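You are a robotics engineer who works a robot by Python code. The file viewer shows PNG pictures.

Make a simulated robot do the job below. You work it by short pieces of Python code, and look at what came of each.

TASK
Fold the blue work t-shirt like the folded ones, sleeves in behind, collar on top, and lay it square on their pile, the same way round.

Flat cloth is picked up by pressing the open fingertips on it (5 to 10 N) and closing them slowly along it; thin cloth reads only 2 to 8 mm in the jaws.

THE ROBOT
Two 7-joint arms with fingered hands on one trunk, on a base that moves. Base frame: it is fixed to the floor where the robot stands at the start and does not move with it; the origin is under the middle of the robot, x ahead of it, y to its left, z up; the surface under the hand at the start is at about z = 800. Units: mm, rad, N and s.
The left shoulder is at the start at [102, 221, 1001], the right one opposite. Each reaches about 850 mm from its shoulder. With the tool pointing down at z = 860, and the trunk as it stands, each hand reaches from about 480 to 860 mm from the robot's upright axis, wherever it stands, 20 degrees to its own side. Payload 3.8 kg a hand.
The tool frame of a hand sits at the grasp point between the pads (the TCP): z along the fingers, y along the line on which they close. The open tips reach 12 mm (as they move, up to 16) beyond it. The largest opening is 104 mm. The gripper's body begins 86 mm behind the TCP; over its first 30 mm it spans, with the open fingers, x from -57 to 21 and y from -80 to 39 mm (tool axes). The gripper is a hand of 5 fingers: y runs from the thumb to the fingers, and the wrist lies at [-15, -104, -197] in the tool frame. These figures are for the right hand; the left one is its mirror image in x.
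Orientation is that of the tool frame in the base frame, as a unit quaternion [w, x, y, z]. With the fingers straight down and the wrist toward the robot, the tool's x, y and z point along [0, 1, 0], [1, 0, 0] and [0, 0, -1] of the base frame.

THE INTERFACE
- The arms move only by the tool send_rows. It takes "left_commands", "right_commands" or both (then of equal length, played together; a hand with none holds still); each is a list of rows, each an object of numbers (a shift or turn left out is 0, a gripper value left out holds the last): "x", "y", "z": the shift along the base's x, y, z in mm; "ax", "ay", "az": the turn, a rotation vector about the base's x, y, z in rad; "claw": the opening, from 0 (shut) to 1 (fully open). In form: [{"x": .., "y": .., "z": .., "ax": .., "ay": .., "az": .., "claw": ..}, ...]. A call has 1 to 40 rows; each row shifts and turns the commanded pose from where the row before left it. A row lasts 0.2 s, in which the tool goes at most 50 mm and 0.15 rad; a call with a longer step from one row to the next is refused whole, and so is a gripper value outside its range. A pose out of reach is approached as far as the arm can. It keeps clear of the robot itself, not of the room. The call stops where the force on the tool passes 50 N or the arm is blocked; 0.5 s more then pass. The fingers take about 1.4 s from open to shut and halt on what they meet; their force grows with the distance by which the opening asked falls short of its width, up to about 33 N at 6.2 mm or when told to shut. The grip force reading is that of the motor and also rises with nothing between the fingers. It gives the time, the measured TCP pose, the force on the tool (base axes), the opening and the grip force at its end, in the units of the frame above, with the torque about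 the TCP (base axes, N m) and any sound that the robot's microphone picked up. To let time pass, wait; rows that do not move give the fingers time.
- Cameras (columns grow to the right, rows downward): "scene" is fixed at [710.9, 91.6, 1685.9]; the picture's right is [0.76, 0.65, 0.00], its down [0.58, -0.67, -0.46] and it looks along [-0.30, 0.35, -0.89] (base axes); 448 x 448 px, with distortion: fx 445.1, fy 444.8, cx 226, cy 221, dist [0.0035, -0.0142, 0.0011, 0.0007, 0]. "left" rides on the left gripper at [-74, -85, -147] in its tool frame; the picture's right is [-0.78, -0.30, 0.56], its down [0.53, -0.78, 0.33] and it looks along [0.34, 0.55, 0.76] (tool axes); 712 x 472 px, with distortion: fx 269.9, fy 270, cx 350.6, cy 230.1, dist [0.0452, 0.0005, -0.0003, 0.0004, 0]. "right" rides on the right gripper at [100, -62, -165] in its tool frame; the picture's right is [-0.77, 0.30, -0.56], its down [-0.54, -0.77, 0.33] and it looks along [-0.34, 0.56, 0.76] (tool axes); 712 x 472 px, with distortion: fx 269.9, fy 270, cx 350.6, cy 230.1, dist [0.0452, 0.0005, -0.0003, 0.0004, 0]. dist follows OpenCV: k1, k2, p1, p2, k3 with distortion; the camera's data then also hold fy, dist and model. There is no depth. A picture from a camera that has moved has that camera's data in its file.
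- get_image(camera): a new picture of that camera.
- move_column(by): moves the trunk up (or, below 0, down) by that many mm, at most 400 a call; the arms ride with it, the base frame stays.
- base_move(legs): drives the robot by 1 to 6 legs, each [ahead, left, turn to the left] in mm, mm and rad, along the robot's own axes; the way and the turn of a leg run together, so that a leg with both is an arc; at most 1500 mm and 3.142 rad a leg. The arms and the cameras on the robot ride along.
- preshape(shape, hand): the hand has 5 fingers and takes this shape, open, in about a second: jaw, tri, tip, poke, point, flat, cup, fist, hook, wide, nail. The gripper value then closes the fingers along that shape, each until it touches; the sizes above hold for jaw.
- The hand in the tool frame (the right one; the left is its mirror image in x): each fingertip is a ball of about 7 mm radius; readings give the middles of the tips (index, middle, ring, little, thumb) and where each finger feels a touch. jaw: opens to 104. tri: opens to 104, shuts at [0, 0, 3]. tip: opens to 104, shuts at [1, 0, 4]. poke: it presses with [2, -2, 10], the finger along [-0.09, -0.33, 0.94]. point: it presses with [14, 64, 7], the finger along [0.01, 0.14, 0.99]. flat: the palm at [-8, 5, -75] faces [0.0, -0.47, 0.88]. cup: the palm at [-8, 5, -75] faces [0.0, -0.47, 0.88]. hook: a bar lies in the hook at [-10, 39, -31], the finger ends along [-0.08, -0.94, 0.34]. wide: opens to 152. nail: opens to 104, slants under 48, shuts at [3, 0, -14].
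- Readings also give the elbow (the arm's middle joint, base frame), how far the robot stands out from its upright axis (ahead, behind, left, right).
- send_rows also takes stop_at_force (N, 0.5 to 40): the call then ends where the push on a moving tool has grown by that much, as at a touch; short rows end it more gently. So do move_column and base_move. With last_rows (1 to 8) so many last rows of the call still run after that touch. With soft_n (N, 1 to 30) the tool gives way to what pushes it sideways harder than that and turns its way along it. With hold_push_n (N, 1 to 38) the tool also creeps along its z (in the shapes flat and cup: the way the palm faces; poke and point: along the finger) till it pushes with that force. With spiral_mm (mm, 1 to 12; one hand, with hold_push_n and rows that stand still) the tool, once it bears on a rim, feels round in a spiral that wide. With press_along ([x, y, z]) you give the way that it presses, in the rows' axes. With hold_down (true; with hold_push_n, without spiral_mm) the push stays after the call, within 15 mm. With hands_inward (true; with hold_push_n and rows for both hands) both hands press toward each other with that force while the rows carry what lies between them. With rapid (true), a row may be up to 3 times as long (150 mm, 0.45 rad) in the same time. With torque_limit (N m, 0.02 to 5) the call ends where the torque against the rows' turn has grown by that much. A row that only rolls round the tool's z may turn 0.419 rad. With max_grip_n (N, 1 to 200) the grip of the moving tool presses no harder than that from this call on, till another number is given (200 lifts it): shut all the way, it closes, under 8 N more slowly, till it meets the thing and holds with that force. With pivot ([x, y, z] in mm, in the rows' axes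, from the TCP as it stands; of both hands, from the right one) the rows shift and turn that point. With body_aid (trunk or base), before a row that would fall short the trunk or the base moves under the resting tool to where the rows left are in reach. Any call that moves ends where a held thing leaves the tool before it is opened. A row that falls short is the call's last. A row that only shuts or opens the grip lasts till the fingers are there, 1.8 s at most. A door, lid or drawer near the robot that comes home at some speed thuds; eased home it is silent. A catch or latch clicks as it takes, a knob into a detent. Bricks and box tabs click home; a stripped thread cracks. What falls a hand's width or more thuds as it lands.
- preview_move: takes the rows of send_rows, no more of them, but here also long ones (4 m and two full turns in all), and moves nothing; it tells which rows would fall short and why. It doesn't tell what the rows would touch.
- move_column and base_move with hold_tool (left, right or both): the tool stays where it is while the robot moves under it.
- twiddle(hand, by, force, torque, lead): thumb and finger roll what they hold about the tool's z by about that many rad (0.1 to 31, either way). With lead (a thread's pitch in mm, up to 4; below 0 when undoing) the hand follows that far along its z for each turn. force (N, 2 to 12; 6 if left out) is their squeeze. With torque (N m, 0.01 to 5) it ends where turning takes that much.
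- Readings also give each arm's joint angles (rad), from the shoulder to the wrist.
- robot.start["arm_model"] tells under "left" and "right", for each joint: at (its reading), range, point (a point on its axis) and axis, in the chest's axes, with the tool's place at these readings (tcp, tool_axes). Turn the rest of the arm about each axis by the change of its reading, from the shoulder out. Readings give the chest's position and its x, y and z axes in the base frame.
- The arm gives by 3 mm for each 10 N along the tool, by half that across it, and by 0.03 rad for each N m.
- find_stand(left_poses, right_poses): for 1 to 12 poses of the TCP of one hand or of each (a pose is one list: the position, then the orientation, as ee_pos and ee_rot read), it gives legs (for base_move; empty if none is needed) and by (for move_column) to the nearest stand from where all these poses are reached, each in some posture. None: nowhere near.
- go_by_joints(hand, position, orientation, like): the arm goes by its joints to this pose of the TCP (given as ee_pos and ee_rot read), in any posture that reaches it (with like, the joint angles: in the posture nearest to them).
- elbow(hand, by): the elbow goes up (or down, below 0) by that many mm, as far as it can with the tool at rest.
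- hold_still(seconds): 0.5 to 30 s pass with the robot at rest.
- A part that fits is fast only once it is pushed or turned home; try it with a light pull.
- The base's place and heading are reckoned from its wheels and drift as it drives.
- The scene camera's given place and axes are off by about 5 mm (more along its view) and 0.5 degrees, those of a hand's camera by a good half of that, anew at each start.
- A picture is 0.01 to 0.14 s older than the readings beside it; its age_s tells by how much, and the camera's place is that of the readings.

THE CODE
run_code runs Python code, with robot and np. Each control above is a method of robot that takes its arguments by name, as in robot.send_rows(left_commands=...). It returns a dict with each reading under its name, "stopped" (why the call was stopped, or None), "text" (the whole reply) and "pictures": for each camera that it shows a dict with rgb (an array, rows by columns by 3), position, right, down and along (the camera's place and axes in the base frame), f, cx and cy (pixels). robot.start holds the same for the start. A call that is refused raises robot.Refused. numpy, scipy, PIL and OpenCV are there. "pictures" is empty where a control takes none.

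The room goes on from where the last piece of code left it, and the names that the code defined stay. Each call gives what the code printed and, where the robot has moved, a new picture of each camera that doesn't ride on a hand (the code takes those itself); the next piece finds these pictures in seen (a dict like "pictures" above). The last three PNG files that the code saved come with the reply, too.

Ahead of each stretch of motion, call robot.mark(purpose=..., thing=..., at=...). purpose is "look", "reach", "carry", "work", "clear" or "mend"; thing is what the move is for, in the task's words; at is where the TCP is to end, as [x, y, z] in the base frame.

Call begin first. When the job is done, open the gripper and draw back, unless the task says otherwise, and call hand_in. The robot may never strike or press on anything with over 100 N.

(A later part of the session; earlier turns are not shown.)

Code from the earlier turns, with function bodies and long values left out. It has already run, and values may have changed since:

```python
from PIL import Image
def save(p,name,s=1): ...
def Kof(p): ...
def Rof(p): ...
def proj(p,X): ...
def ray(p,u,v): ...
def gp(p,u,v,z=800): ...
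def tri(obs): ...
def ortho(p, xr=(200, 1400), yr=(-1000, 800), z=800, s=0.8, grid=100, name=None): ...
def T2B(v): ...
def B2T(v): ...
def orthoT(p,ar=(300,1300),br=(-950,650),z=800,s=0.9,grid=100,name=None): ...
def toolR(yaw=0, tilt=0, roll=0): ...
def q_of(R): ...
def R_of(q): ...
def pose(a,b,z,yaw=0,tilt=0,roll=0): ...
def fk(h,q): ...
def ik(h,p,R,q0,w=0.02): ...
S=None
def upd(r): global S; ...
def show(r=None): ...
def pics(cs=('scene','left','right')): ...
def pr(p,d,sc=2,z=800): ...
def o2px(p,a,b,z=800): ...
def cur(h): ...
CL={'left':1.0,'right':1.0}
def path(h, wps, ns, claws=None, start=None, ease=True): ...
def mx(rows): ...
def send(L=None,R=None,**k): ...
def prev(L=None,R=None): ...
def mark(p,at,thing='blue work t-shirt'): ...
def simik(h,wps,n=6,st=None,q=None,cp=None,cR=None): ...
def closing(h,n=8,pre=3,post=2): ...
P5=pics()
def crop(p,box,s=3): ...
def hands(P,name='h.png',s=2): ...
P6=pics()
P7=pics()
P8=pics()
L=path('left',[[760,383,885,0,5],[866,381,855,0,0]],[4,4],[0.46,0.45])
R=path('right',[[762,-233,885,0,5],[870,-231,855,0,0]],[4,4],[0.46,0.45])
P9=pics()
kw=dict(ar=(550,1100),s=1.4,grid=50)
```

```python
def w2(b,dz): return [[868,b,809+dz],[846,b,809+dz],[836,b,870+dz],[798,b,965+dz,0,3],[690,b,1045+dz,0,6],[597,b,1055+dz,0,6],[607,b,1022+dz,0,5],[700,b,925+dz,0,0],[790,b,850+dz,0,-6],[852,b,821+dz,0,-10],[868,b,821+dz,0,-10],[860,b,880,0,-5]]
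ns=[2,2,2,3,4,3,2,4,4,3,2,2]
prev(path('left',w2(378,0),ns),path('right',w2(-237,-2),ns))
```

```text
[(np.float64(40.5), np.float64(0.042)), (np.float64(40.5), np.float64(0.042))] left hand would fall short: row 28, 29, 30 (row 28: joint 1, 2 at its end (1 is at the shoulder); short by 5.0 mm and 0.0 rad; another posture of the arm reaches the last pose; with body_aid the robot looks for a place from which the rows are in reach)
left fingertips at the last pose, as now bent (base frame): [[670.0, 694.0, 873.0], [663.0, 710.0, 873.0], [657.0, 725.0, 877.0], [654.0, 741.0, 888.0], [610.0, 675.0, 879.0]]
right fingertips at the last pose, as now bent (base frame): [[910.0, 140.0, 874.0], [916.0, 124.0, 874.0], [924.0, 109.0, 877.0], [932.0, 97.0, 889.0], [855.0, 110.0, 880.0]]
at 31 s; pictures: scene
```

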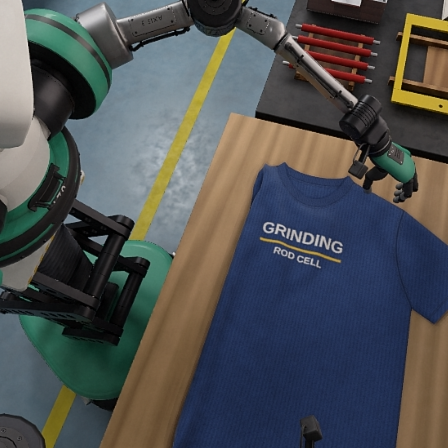

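```python
send(path('left',[[868,378,816]],[3]),path('right',[[869,-237,814]],[3]))
r=send([{'x':0}]*4,[{'x':0}]*4,hold_push_n=7)
def closing2(h,shift,n=7,pre=1,post=2):
    d=T2B(shift)/n
    return [{'claw':CL[h]}]*pre+[{'claw':float(c),'x':float(d[0]),'y':float(d[1])} for c in np.linspace(CL[h],0,n+1)[1:]]+[{'claw':0.}]*post
if min(r['left_ft_force'][2],r['right_ft_force'][2])>2.5:
    r=send(closing2('left',[-21,0,0]),closing2('right',[-21,0,0]),hold_push_n=7)
    print(S['left_fingertips'],S['right_fingertips'])
P10=pics();hands(P10)
orthoT(P10['scene'],ar=(450,1100),br=(-300,550),s=1.4,grid=50,name='a.png')
```

```text
t 32.6 stopped None
left T [866.7 378.9 816.2] yaw,tilt,roll [-0.   0.  -0.3] F [-0.5  0.2  0.4] w 48.2 g 0.0 q [-1.16  2.56  0.73  1.1   1.75 -0.47  0.57] elb [ 471.  455. 1158.]
right T [ 869.3 -237.3  814.3] yaw,tilt,roll [-0.3  0.3  0.1] F [-0.2 -0.   0.1] w 47.5 g 0.1 q [-1.16  2.53  0.68  1.05  1.9  -0.44  0.41] elb [ 470. -284. 1156.]
base [159.3  90.    0. ] 0.4 chest [ 181.   88. 1126.] [ 0.904  0.392 -0.172] [-200.0, 256.0] [770.0, 340.0, 440.0, 450.0]
t 33.4 stopped None
left T [865.6 378.9 813.4] yaw,tilt,roll [-0.1  0.2 -0.3] F [-0.2  0.2  0.1] w 48.2 g 0.0 q [-1.16  2.56  0.73  1.11  1.74 -0.46  0.58] elb [ 472.  454. 1157.]
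right T [ 869.3 -237.6  810. ] yaw,tilt,roll [-0.3  0.3 -0.1] F [-0.1  0.2  2.9] w 47.9 g 0.0 q [-1.17  2.53  0.68  1.04  1.9  -0.43  0.41] elb [ 470. -283. 1153.]
base [159.4  90.    0. ] 0.4 chest [ 181.   89. 1126.] [ 0.904  0.392 -0.172] [-200.0, 256.0] [770.0, 340.0, 440.0, 440.0]
at 33 s; pictures: scene, h.png, a.png
```

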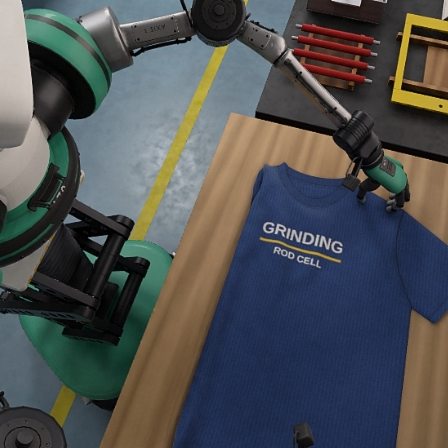

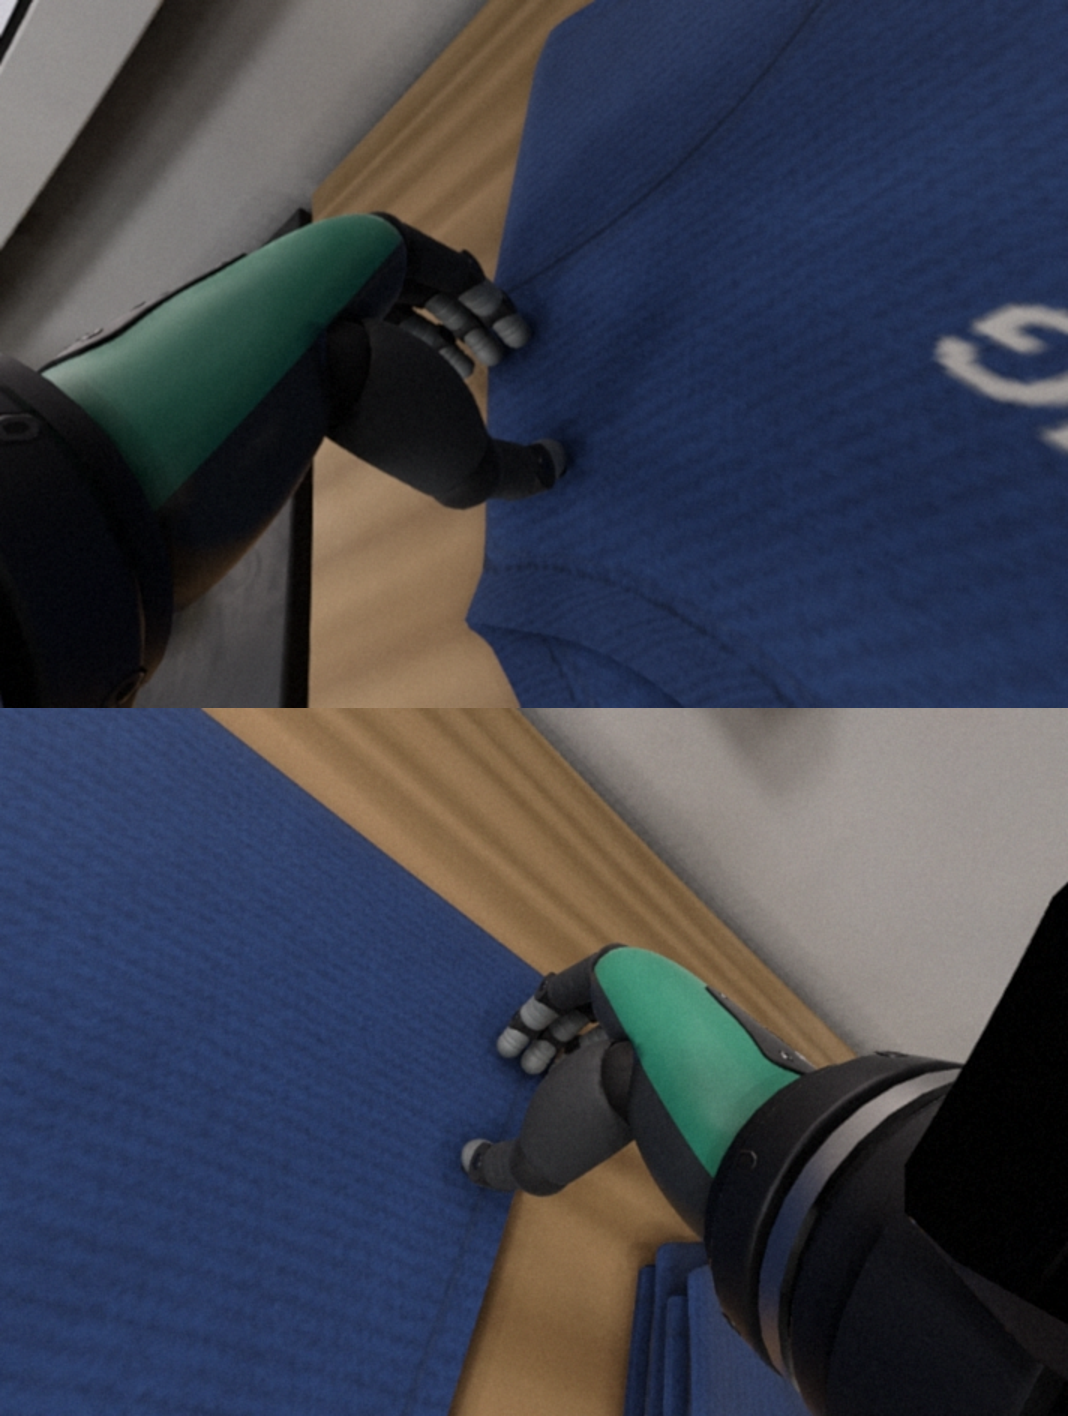

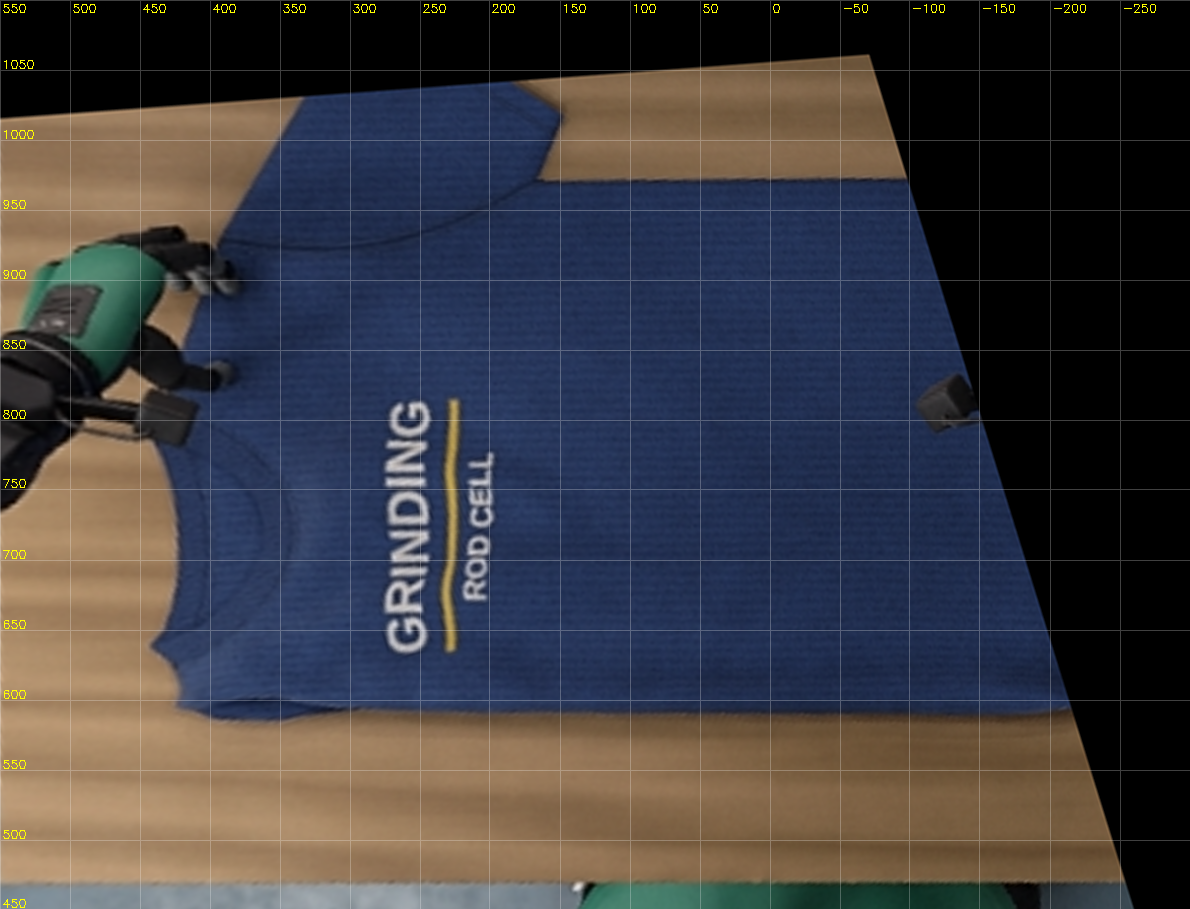

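```python
r=upd(robot.move_column(by=-50,hold_tool='both'));show()
```

```text
t 35.0 stopped None
left T [866.4 378.8 813.7] yaw,tilt,roll [-0.1  0.   0.2] F [ 0.   0.1 -0.1] w 48.2 g 0.1 q [-0.93  2.48  0.72  1.28  1.67 -0.56  0.65] elb [ 470.  476. 1137.]
right T [ 869.4 -237.4  810.4] yaw,tilt,roll [-0.3  0.3 -0.1] F [0.4 0.7 3.1] w 46.9 g 0.0 q [-0.88  2.48  0.58  1.24  1.88 -0.47  0.49] elb [ 468. -298. 1145.]
base [159.3  90.    0. ] 0.4 chest [ 201.   89. 1073.] [ 0.89   0.387 -0.241] [-150.0, 306.0] [770.0, 340.0, 460.0, 460.0]
at 35 s; pictures: scene
```

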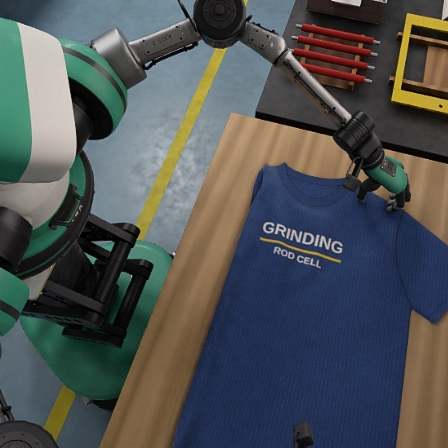

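```python
r=send([{'x':0}]*4,[{'x':0}]*4,hold_push_n=7)
if min(r['left_ft_force'][2],r['right_ft_force'][2])>2.5:
    r=send(closing2('left',[-21,0,0]),closing2('right',[-21,0,0]),hold_push_n=7)
    print(S['left_fingertips'],S['right_fingertips'])
P10=pics();hands(P10)
orthoT(P10['scene'],ar=(450,1100),br=(-300,550),s=1.4,grid=50,name='a.png')
```

```text
t 36.0 stopped None
left T [867.  378.7 811. ] yaw,tilt,roll [-0.   0.2  0.1] F [-0.9  0.8  7.6] w 47.5 g 0.0 q [-0.94  2.48  0.72  1.27  1.67 -0.55  0.65] elb [ 471.  474. 1135.]
right T [ 869.2 -237.3  809.9] yaw,tilt,roll [-0.3  0.3  0.1] F [1.  0.3 6.7] w 47.5 g 0.1 q [-0.89  2.48  0.58  1.23  1.88 -0.47  0.48] elb [ 469. -298. 1144.]
base [159.4  90.    0. ] 0.4 chest [ 199.   88. 1073.] [ 0.89   0.387 -0.239] [-150.0, 306.0] [770.0, 340.0, 460.0, 460.0]
t 38.6 stopped None
left T [846.4 379.4 811.6] yaw,tilt,roll [-0.   0.8 -0.2] F [0.7 1.4 8.9] w 5.0 g 33.2 q [-0.87  2.43  0.66  1.4   1.57 -0.52  0.77] elb [ 457.  487. 1147.]
right T [ 847.8 -238.   809. ] yaw,tilt,roll [-0.5  0.8  0.3] F [ 1.2 -1.6  8.3] w 3.3 g 33.5 q [-0.8   2.45  0.49  1.36  1.79 -0.42  0.61] elb [ 457. -307. 1159.]
base [159.4  90.    0. ] 0.4 chest [ 199.   88. 1073.] [ 0.891  0.387 -0.239] [-150.0, 306.0] [740.0, 340.0, 480.0, 470.0]
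[[-8.2, 13.3, 5.2], [11.3, 10.2, 3.9], [26.9, 5.0, 1.4], [43.5, 6.9, -10.7], [-4.6, 1.0, -1.5]] [[8.8, 11.0, 4.5], [-9.9, 1.7, 0.4], [-27.9, 4.6, -0.3], [-42.5, 7.0, -11.7], [3.9, 8.6, -4.5]]
at 39 s; pictures: scene, h.png, a.png
```

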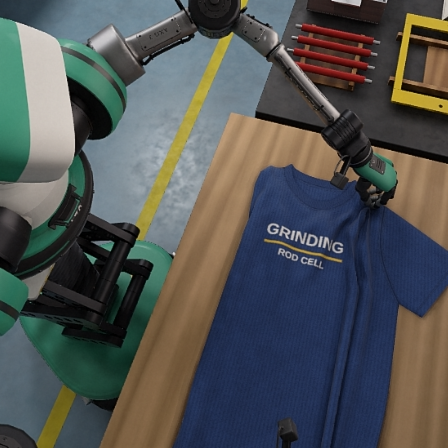

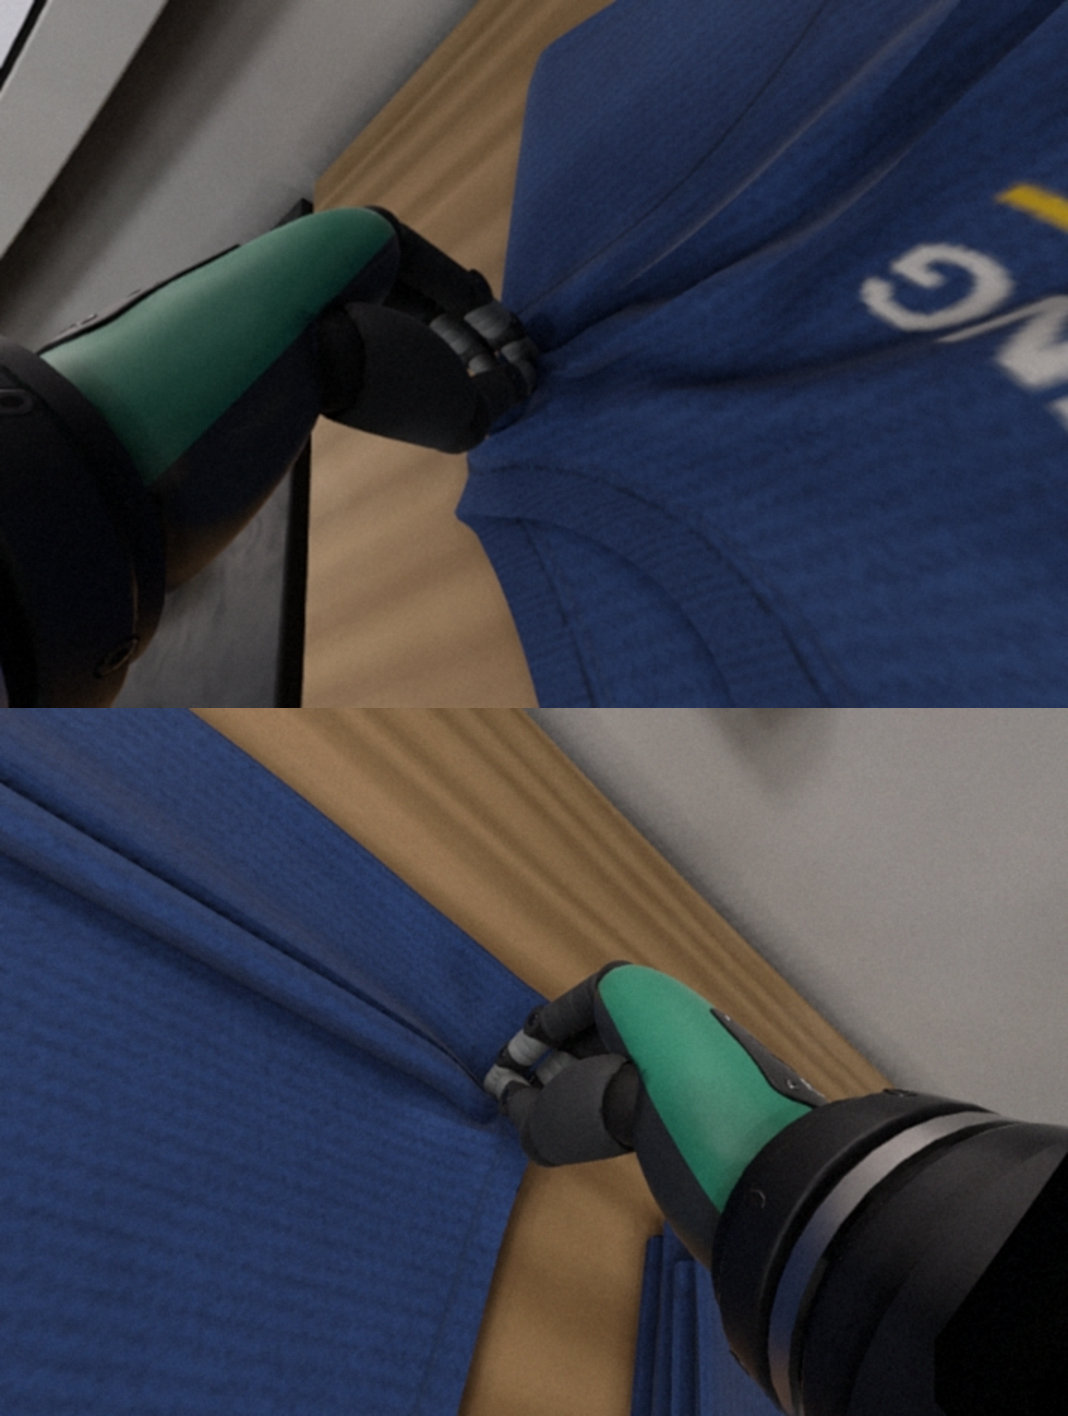

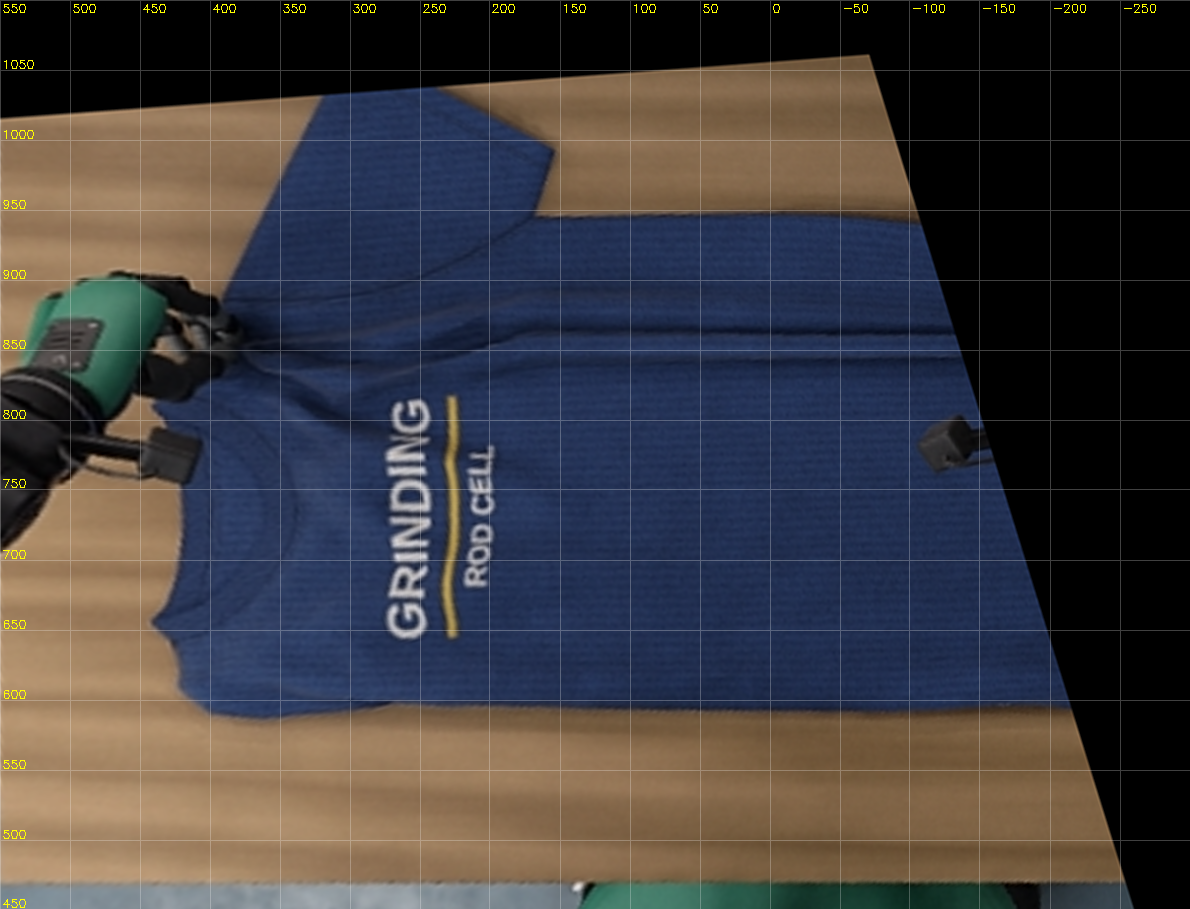

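```python
def w2(b,dz): return [[838,b,868+dz],[797,b,960+dz,0,3],[692,b,1042+dz,0,6],[600,b,1056+dz,0,6]]
ns=[3,4,5,4]
L=path('left',w2(381,0),ns);R=path('right',w2(-240,-2),ns)
def w3(b,dz): return [[608,b,1022+dz,0,5],[700,b,925+dz,0,0],[790,b,850+dz,0,-7],[850,b,822+dz,0,-12]]
L2=path('left',w3(381,0),[2,5,5,3],start=np.r_[w2(381,0)[-1],0]);R2=path('right',w3(-240,-2),[2,5,5,3],start=np.r_[w2(-240,-2)[-1],0])
t=robot.preview_move(left_commands=L+L2,right_commands=R+R2)['text'];print(t,mx(L),mx(L2))
if t.startswith('every'):
    mark('work',[600,381,1056])
    send(L,R)
    P11=pics();hands(P11);save(P11['scene'],'s.png',2)
```

```text
every row is in reach
left fingertips at the last pose, as now bent (base frame): [[642.0, 683.0, 806.0], [633.0, 699.0, 808.0], [620.0, 711.0, 814.0], [618.0, 727.0, 826.0], [632.0, 682.0, 816.0]]
right fingertips at the last pose, as now bent (base frame): [[884.0, 127.0, 808.0], [880.0, 108.0, 815.0], [889.0, 92.0, 815.0], [899.0, 80.0, 826.0], [883.0, 123.0, 817.0]] (np.float64(31.9), np.float64(0.019)) (np.float64(33.3), np.float64(0.032))
t 43.2 stopped None
left T [ 598.7  380.5 1049.4] yaw,tilt,roll [-0.   5.3  0.2] F [-0.  -0.5 -0.6] w 0.0 g 33.0 q [ 0.24  1.62  0.63  2.31  1.52 -1.46  0.77] elb [ 263.  601. 1093.]
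right T [ 599.8 -239.4 1049.6] yaw,tilt,roll [ 0.2  5.5 -0.1] F [-0.3  1.2 -0.3] w 1.7 g 32.8 q [ 0.49  1.42  0.45  2.27  1.43 -1.61  0.62] elb [ 275. -423. 1038.]
base [159.4  90.    0. ] 0.4 chest [ 202.   88. 1071.] [ 0.89   0.386 -0.243] [-150.0, 306.0] [480.0, 340.0, 580.0, 580.0]
at 43 s; pictures: scene, h.png, s.png
```

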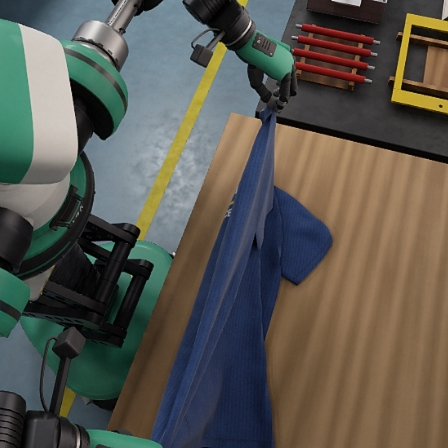

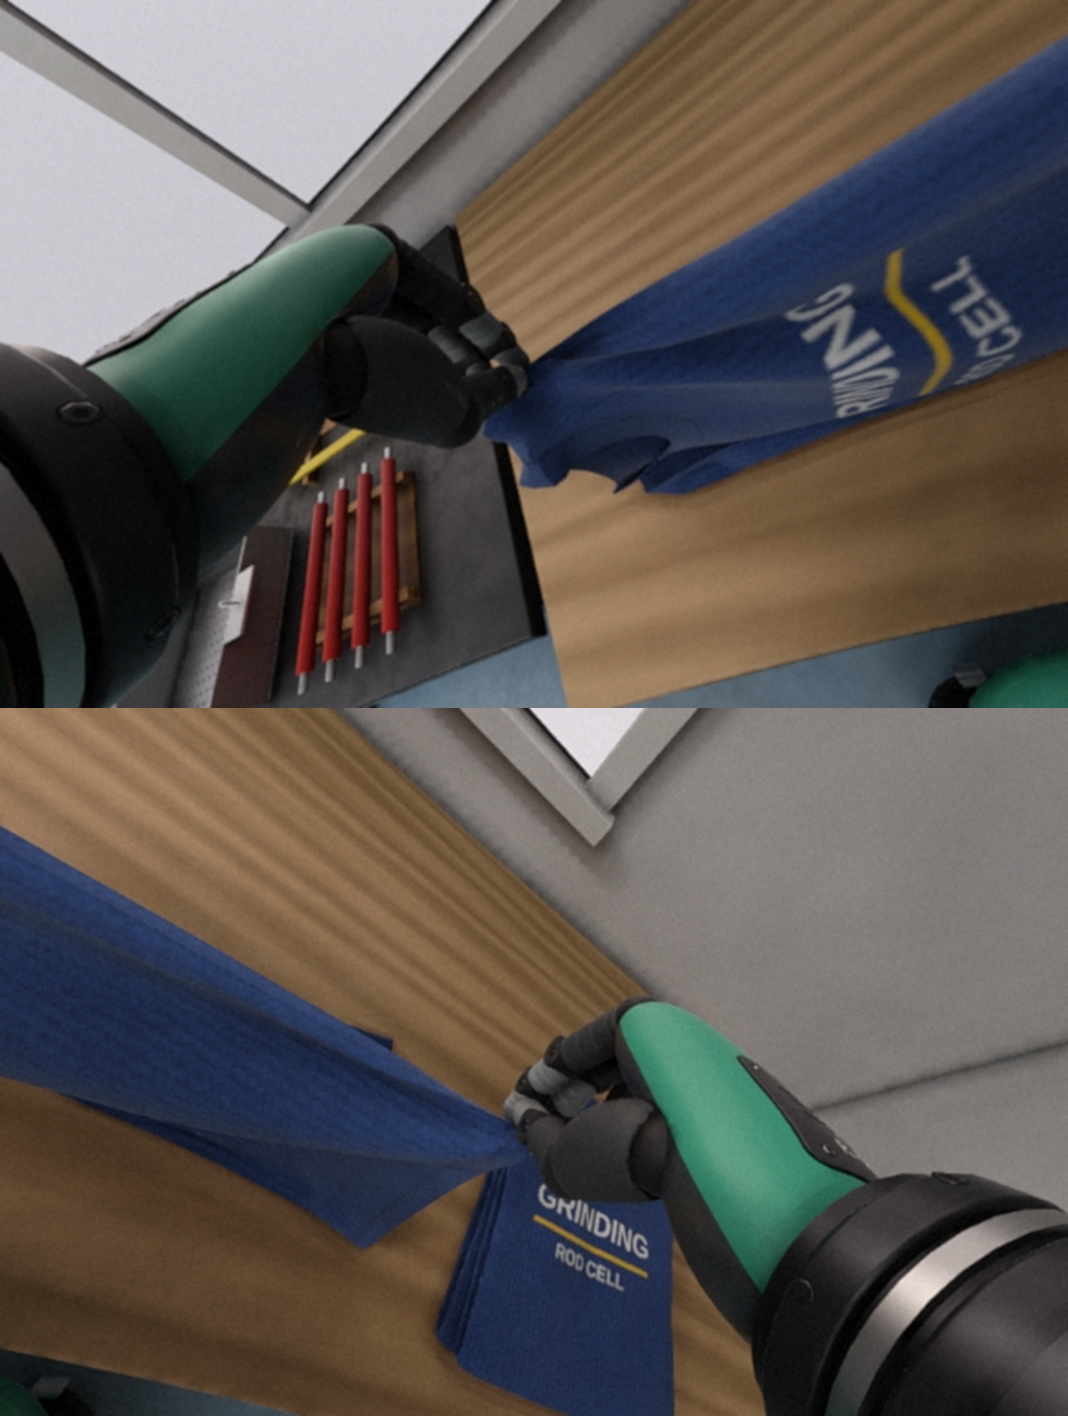

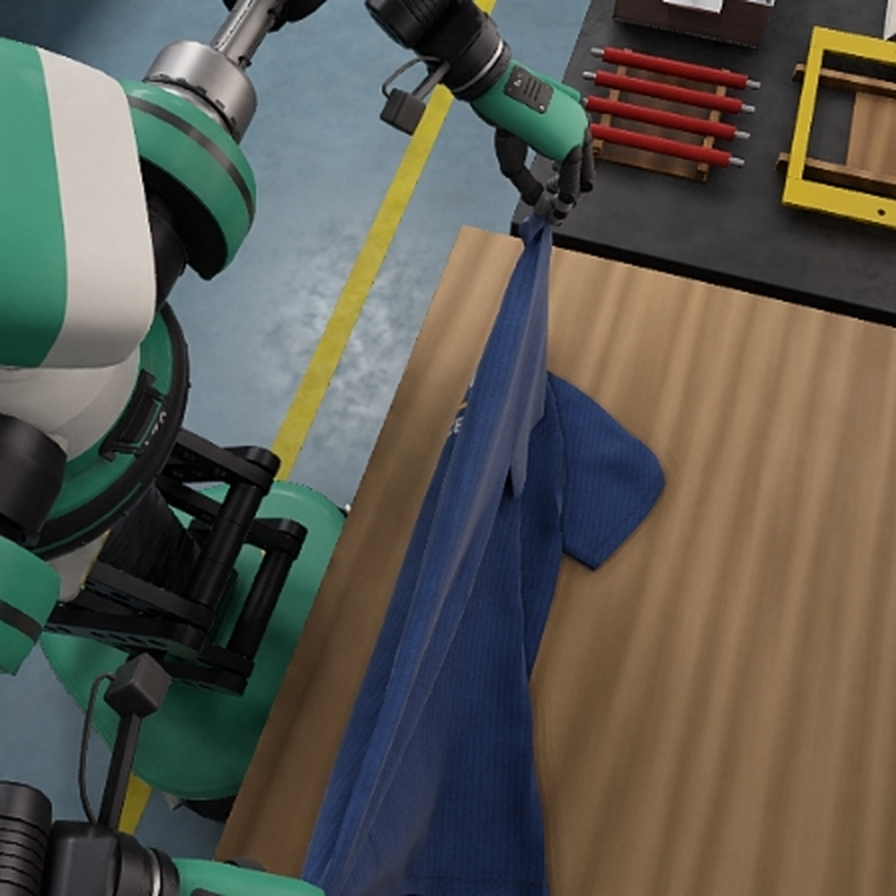

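```python
Image.fromarray(crop(P11['right'],(0,60,450,400),3)).save('a.png')
Image.fromarray(crop(P11['scene'],(130,90,350,448),4)).save('b.png')
p=P11['right'];u,v=391/1.5,(1042-708)/1.5
for z in [800,900,950,975,1000,1020,1040]:
    X=gp(p,u,v,z);print(z,B2T(X).round(),np.linalg.norm(X-S['right_ee_pos']).round())
print(B2T(gp(p,362/1.5,(1247-708)/1.5,805)))
orthoT(P11['scene'],ar=(450,1100),br=(-300,550),s=1.4,grid=50,name='c.png')
```

```text
800 [ 765. -187.  800.] 304.0
900 [ 702. -179.  900.] 191.0
950 [ 670. -175.  950.] 138.0
975 [ 654. -173.  975.] 114.0
1000 [ 639. -171. 1000.] 93.0
1020 [ 626. -169. 1020.] 81.0
1040 [ 613. -167. 1040.] 74.0
[ 571.70024989 -256.9430466   805.        ]
at 43 s; pictures: a.png, b.png, c.png
```

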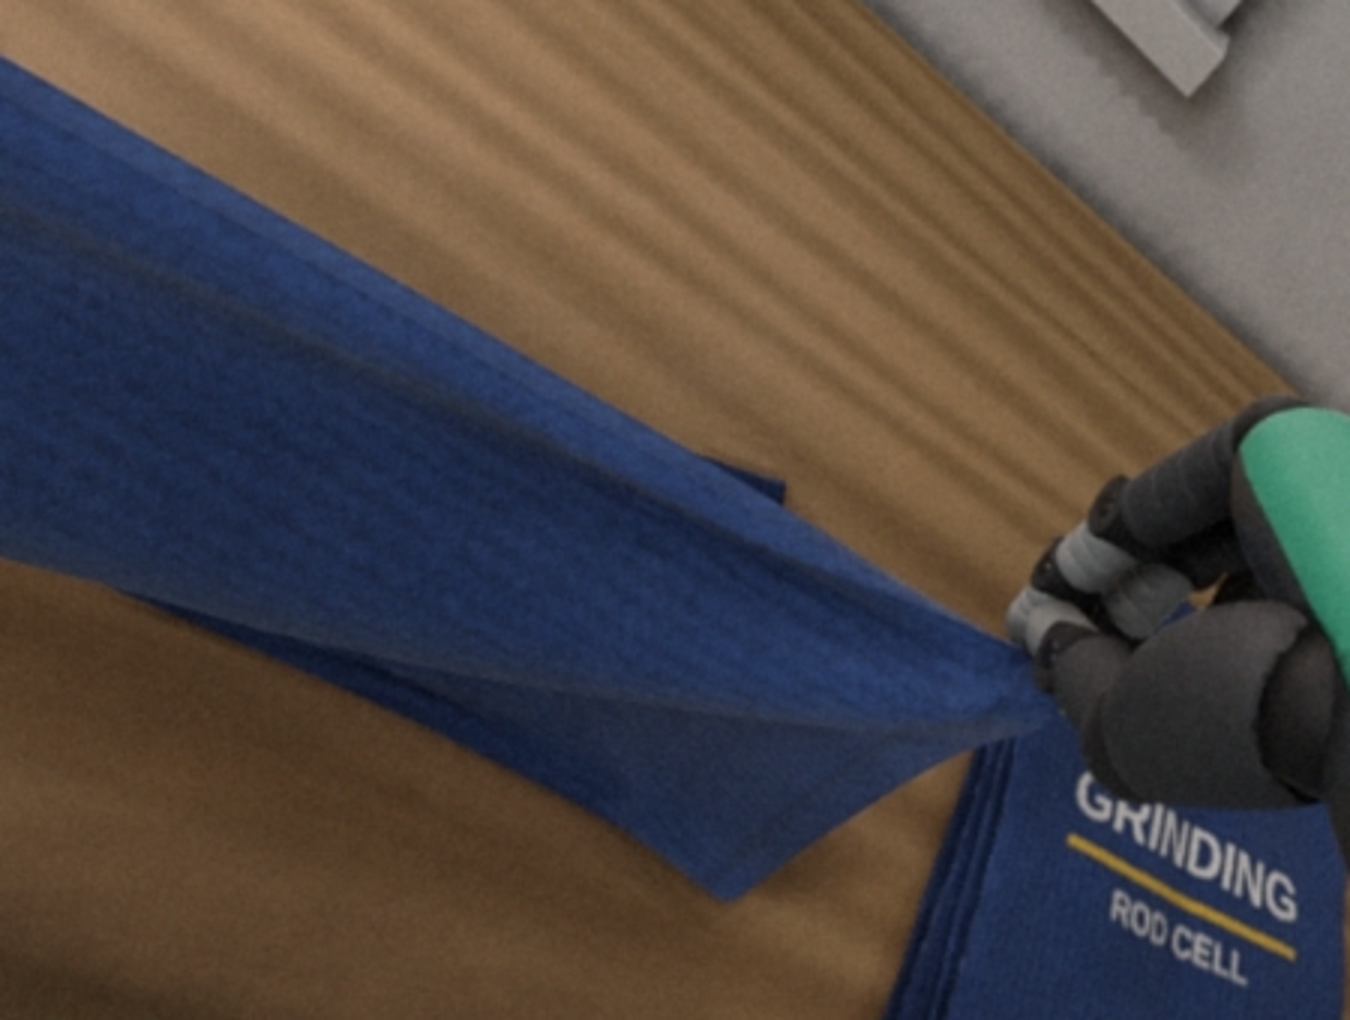

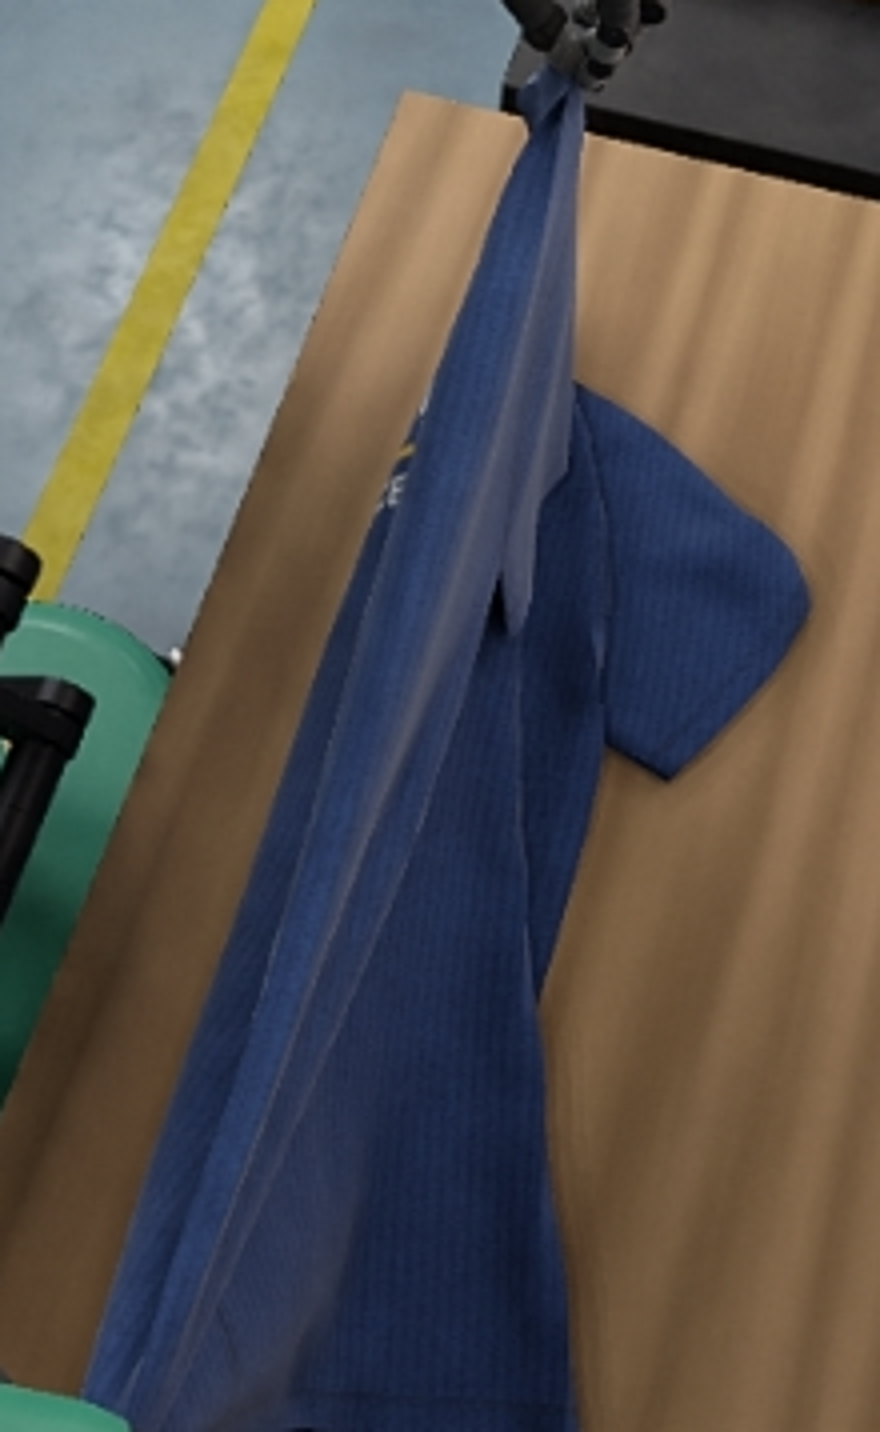

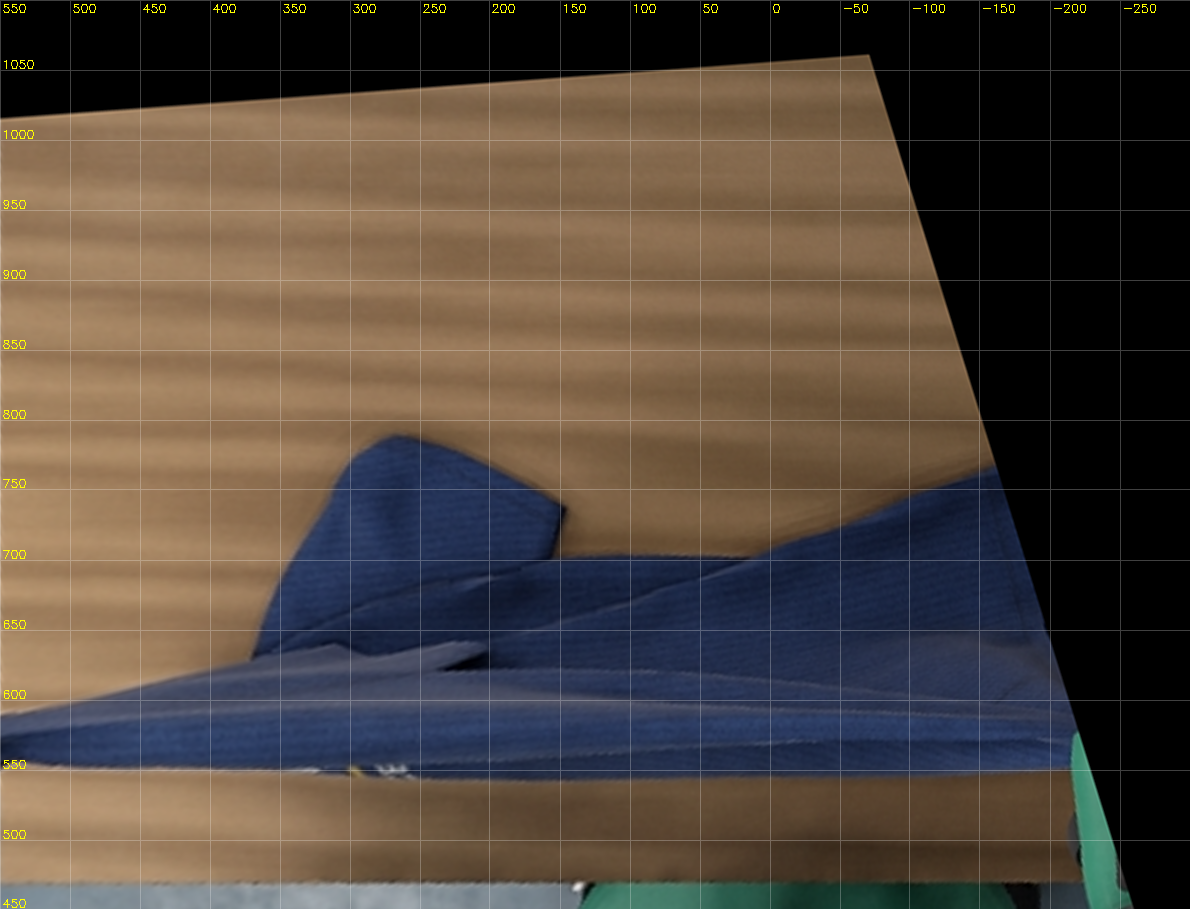

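```python
def gam(a,g=0.55): return (255*(a/255.)**g).astype(np.uint8)
def sheet(Ps,c,box,s,name):
    ims=[gam(crop(P[c],box,s)) for P in Ps]
    rows=[np.hstack(ims[i:i+2]) for i in range(0,len(ims),2)]
    Image.fromarray(np.vstack(rows)).save(name)
sheet([P5,P6,P7,P8,P10,P11],'right',(270,190,420,350),4,'a.png')
sheet([P5,P6,P7,P8,P10,P11],'left',(290,190,440,350),4,'b.png')
Image.fromarray(gam(crop(P11['scene'],(130,150,350,448),5))).save('c.png')
```

```text
at 43 s; pictures: a.png, b.png, c.png
```

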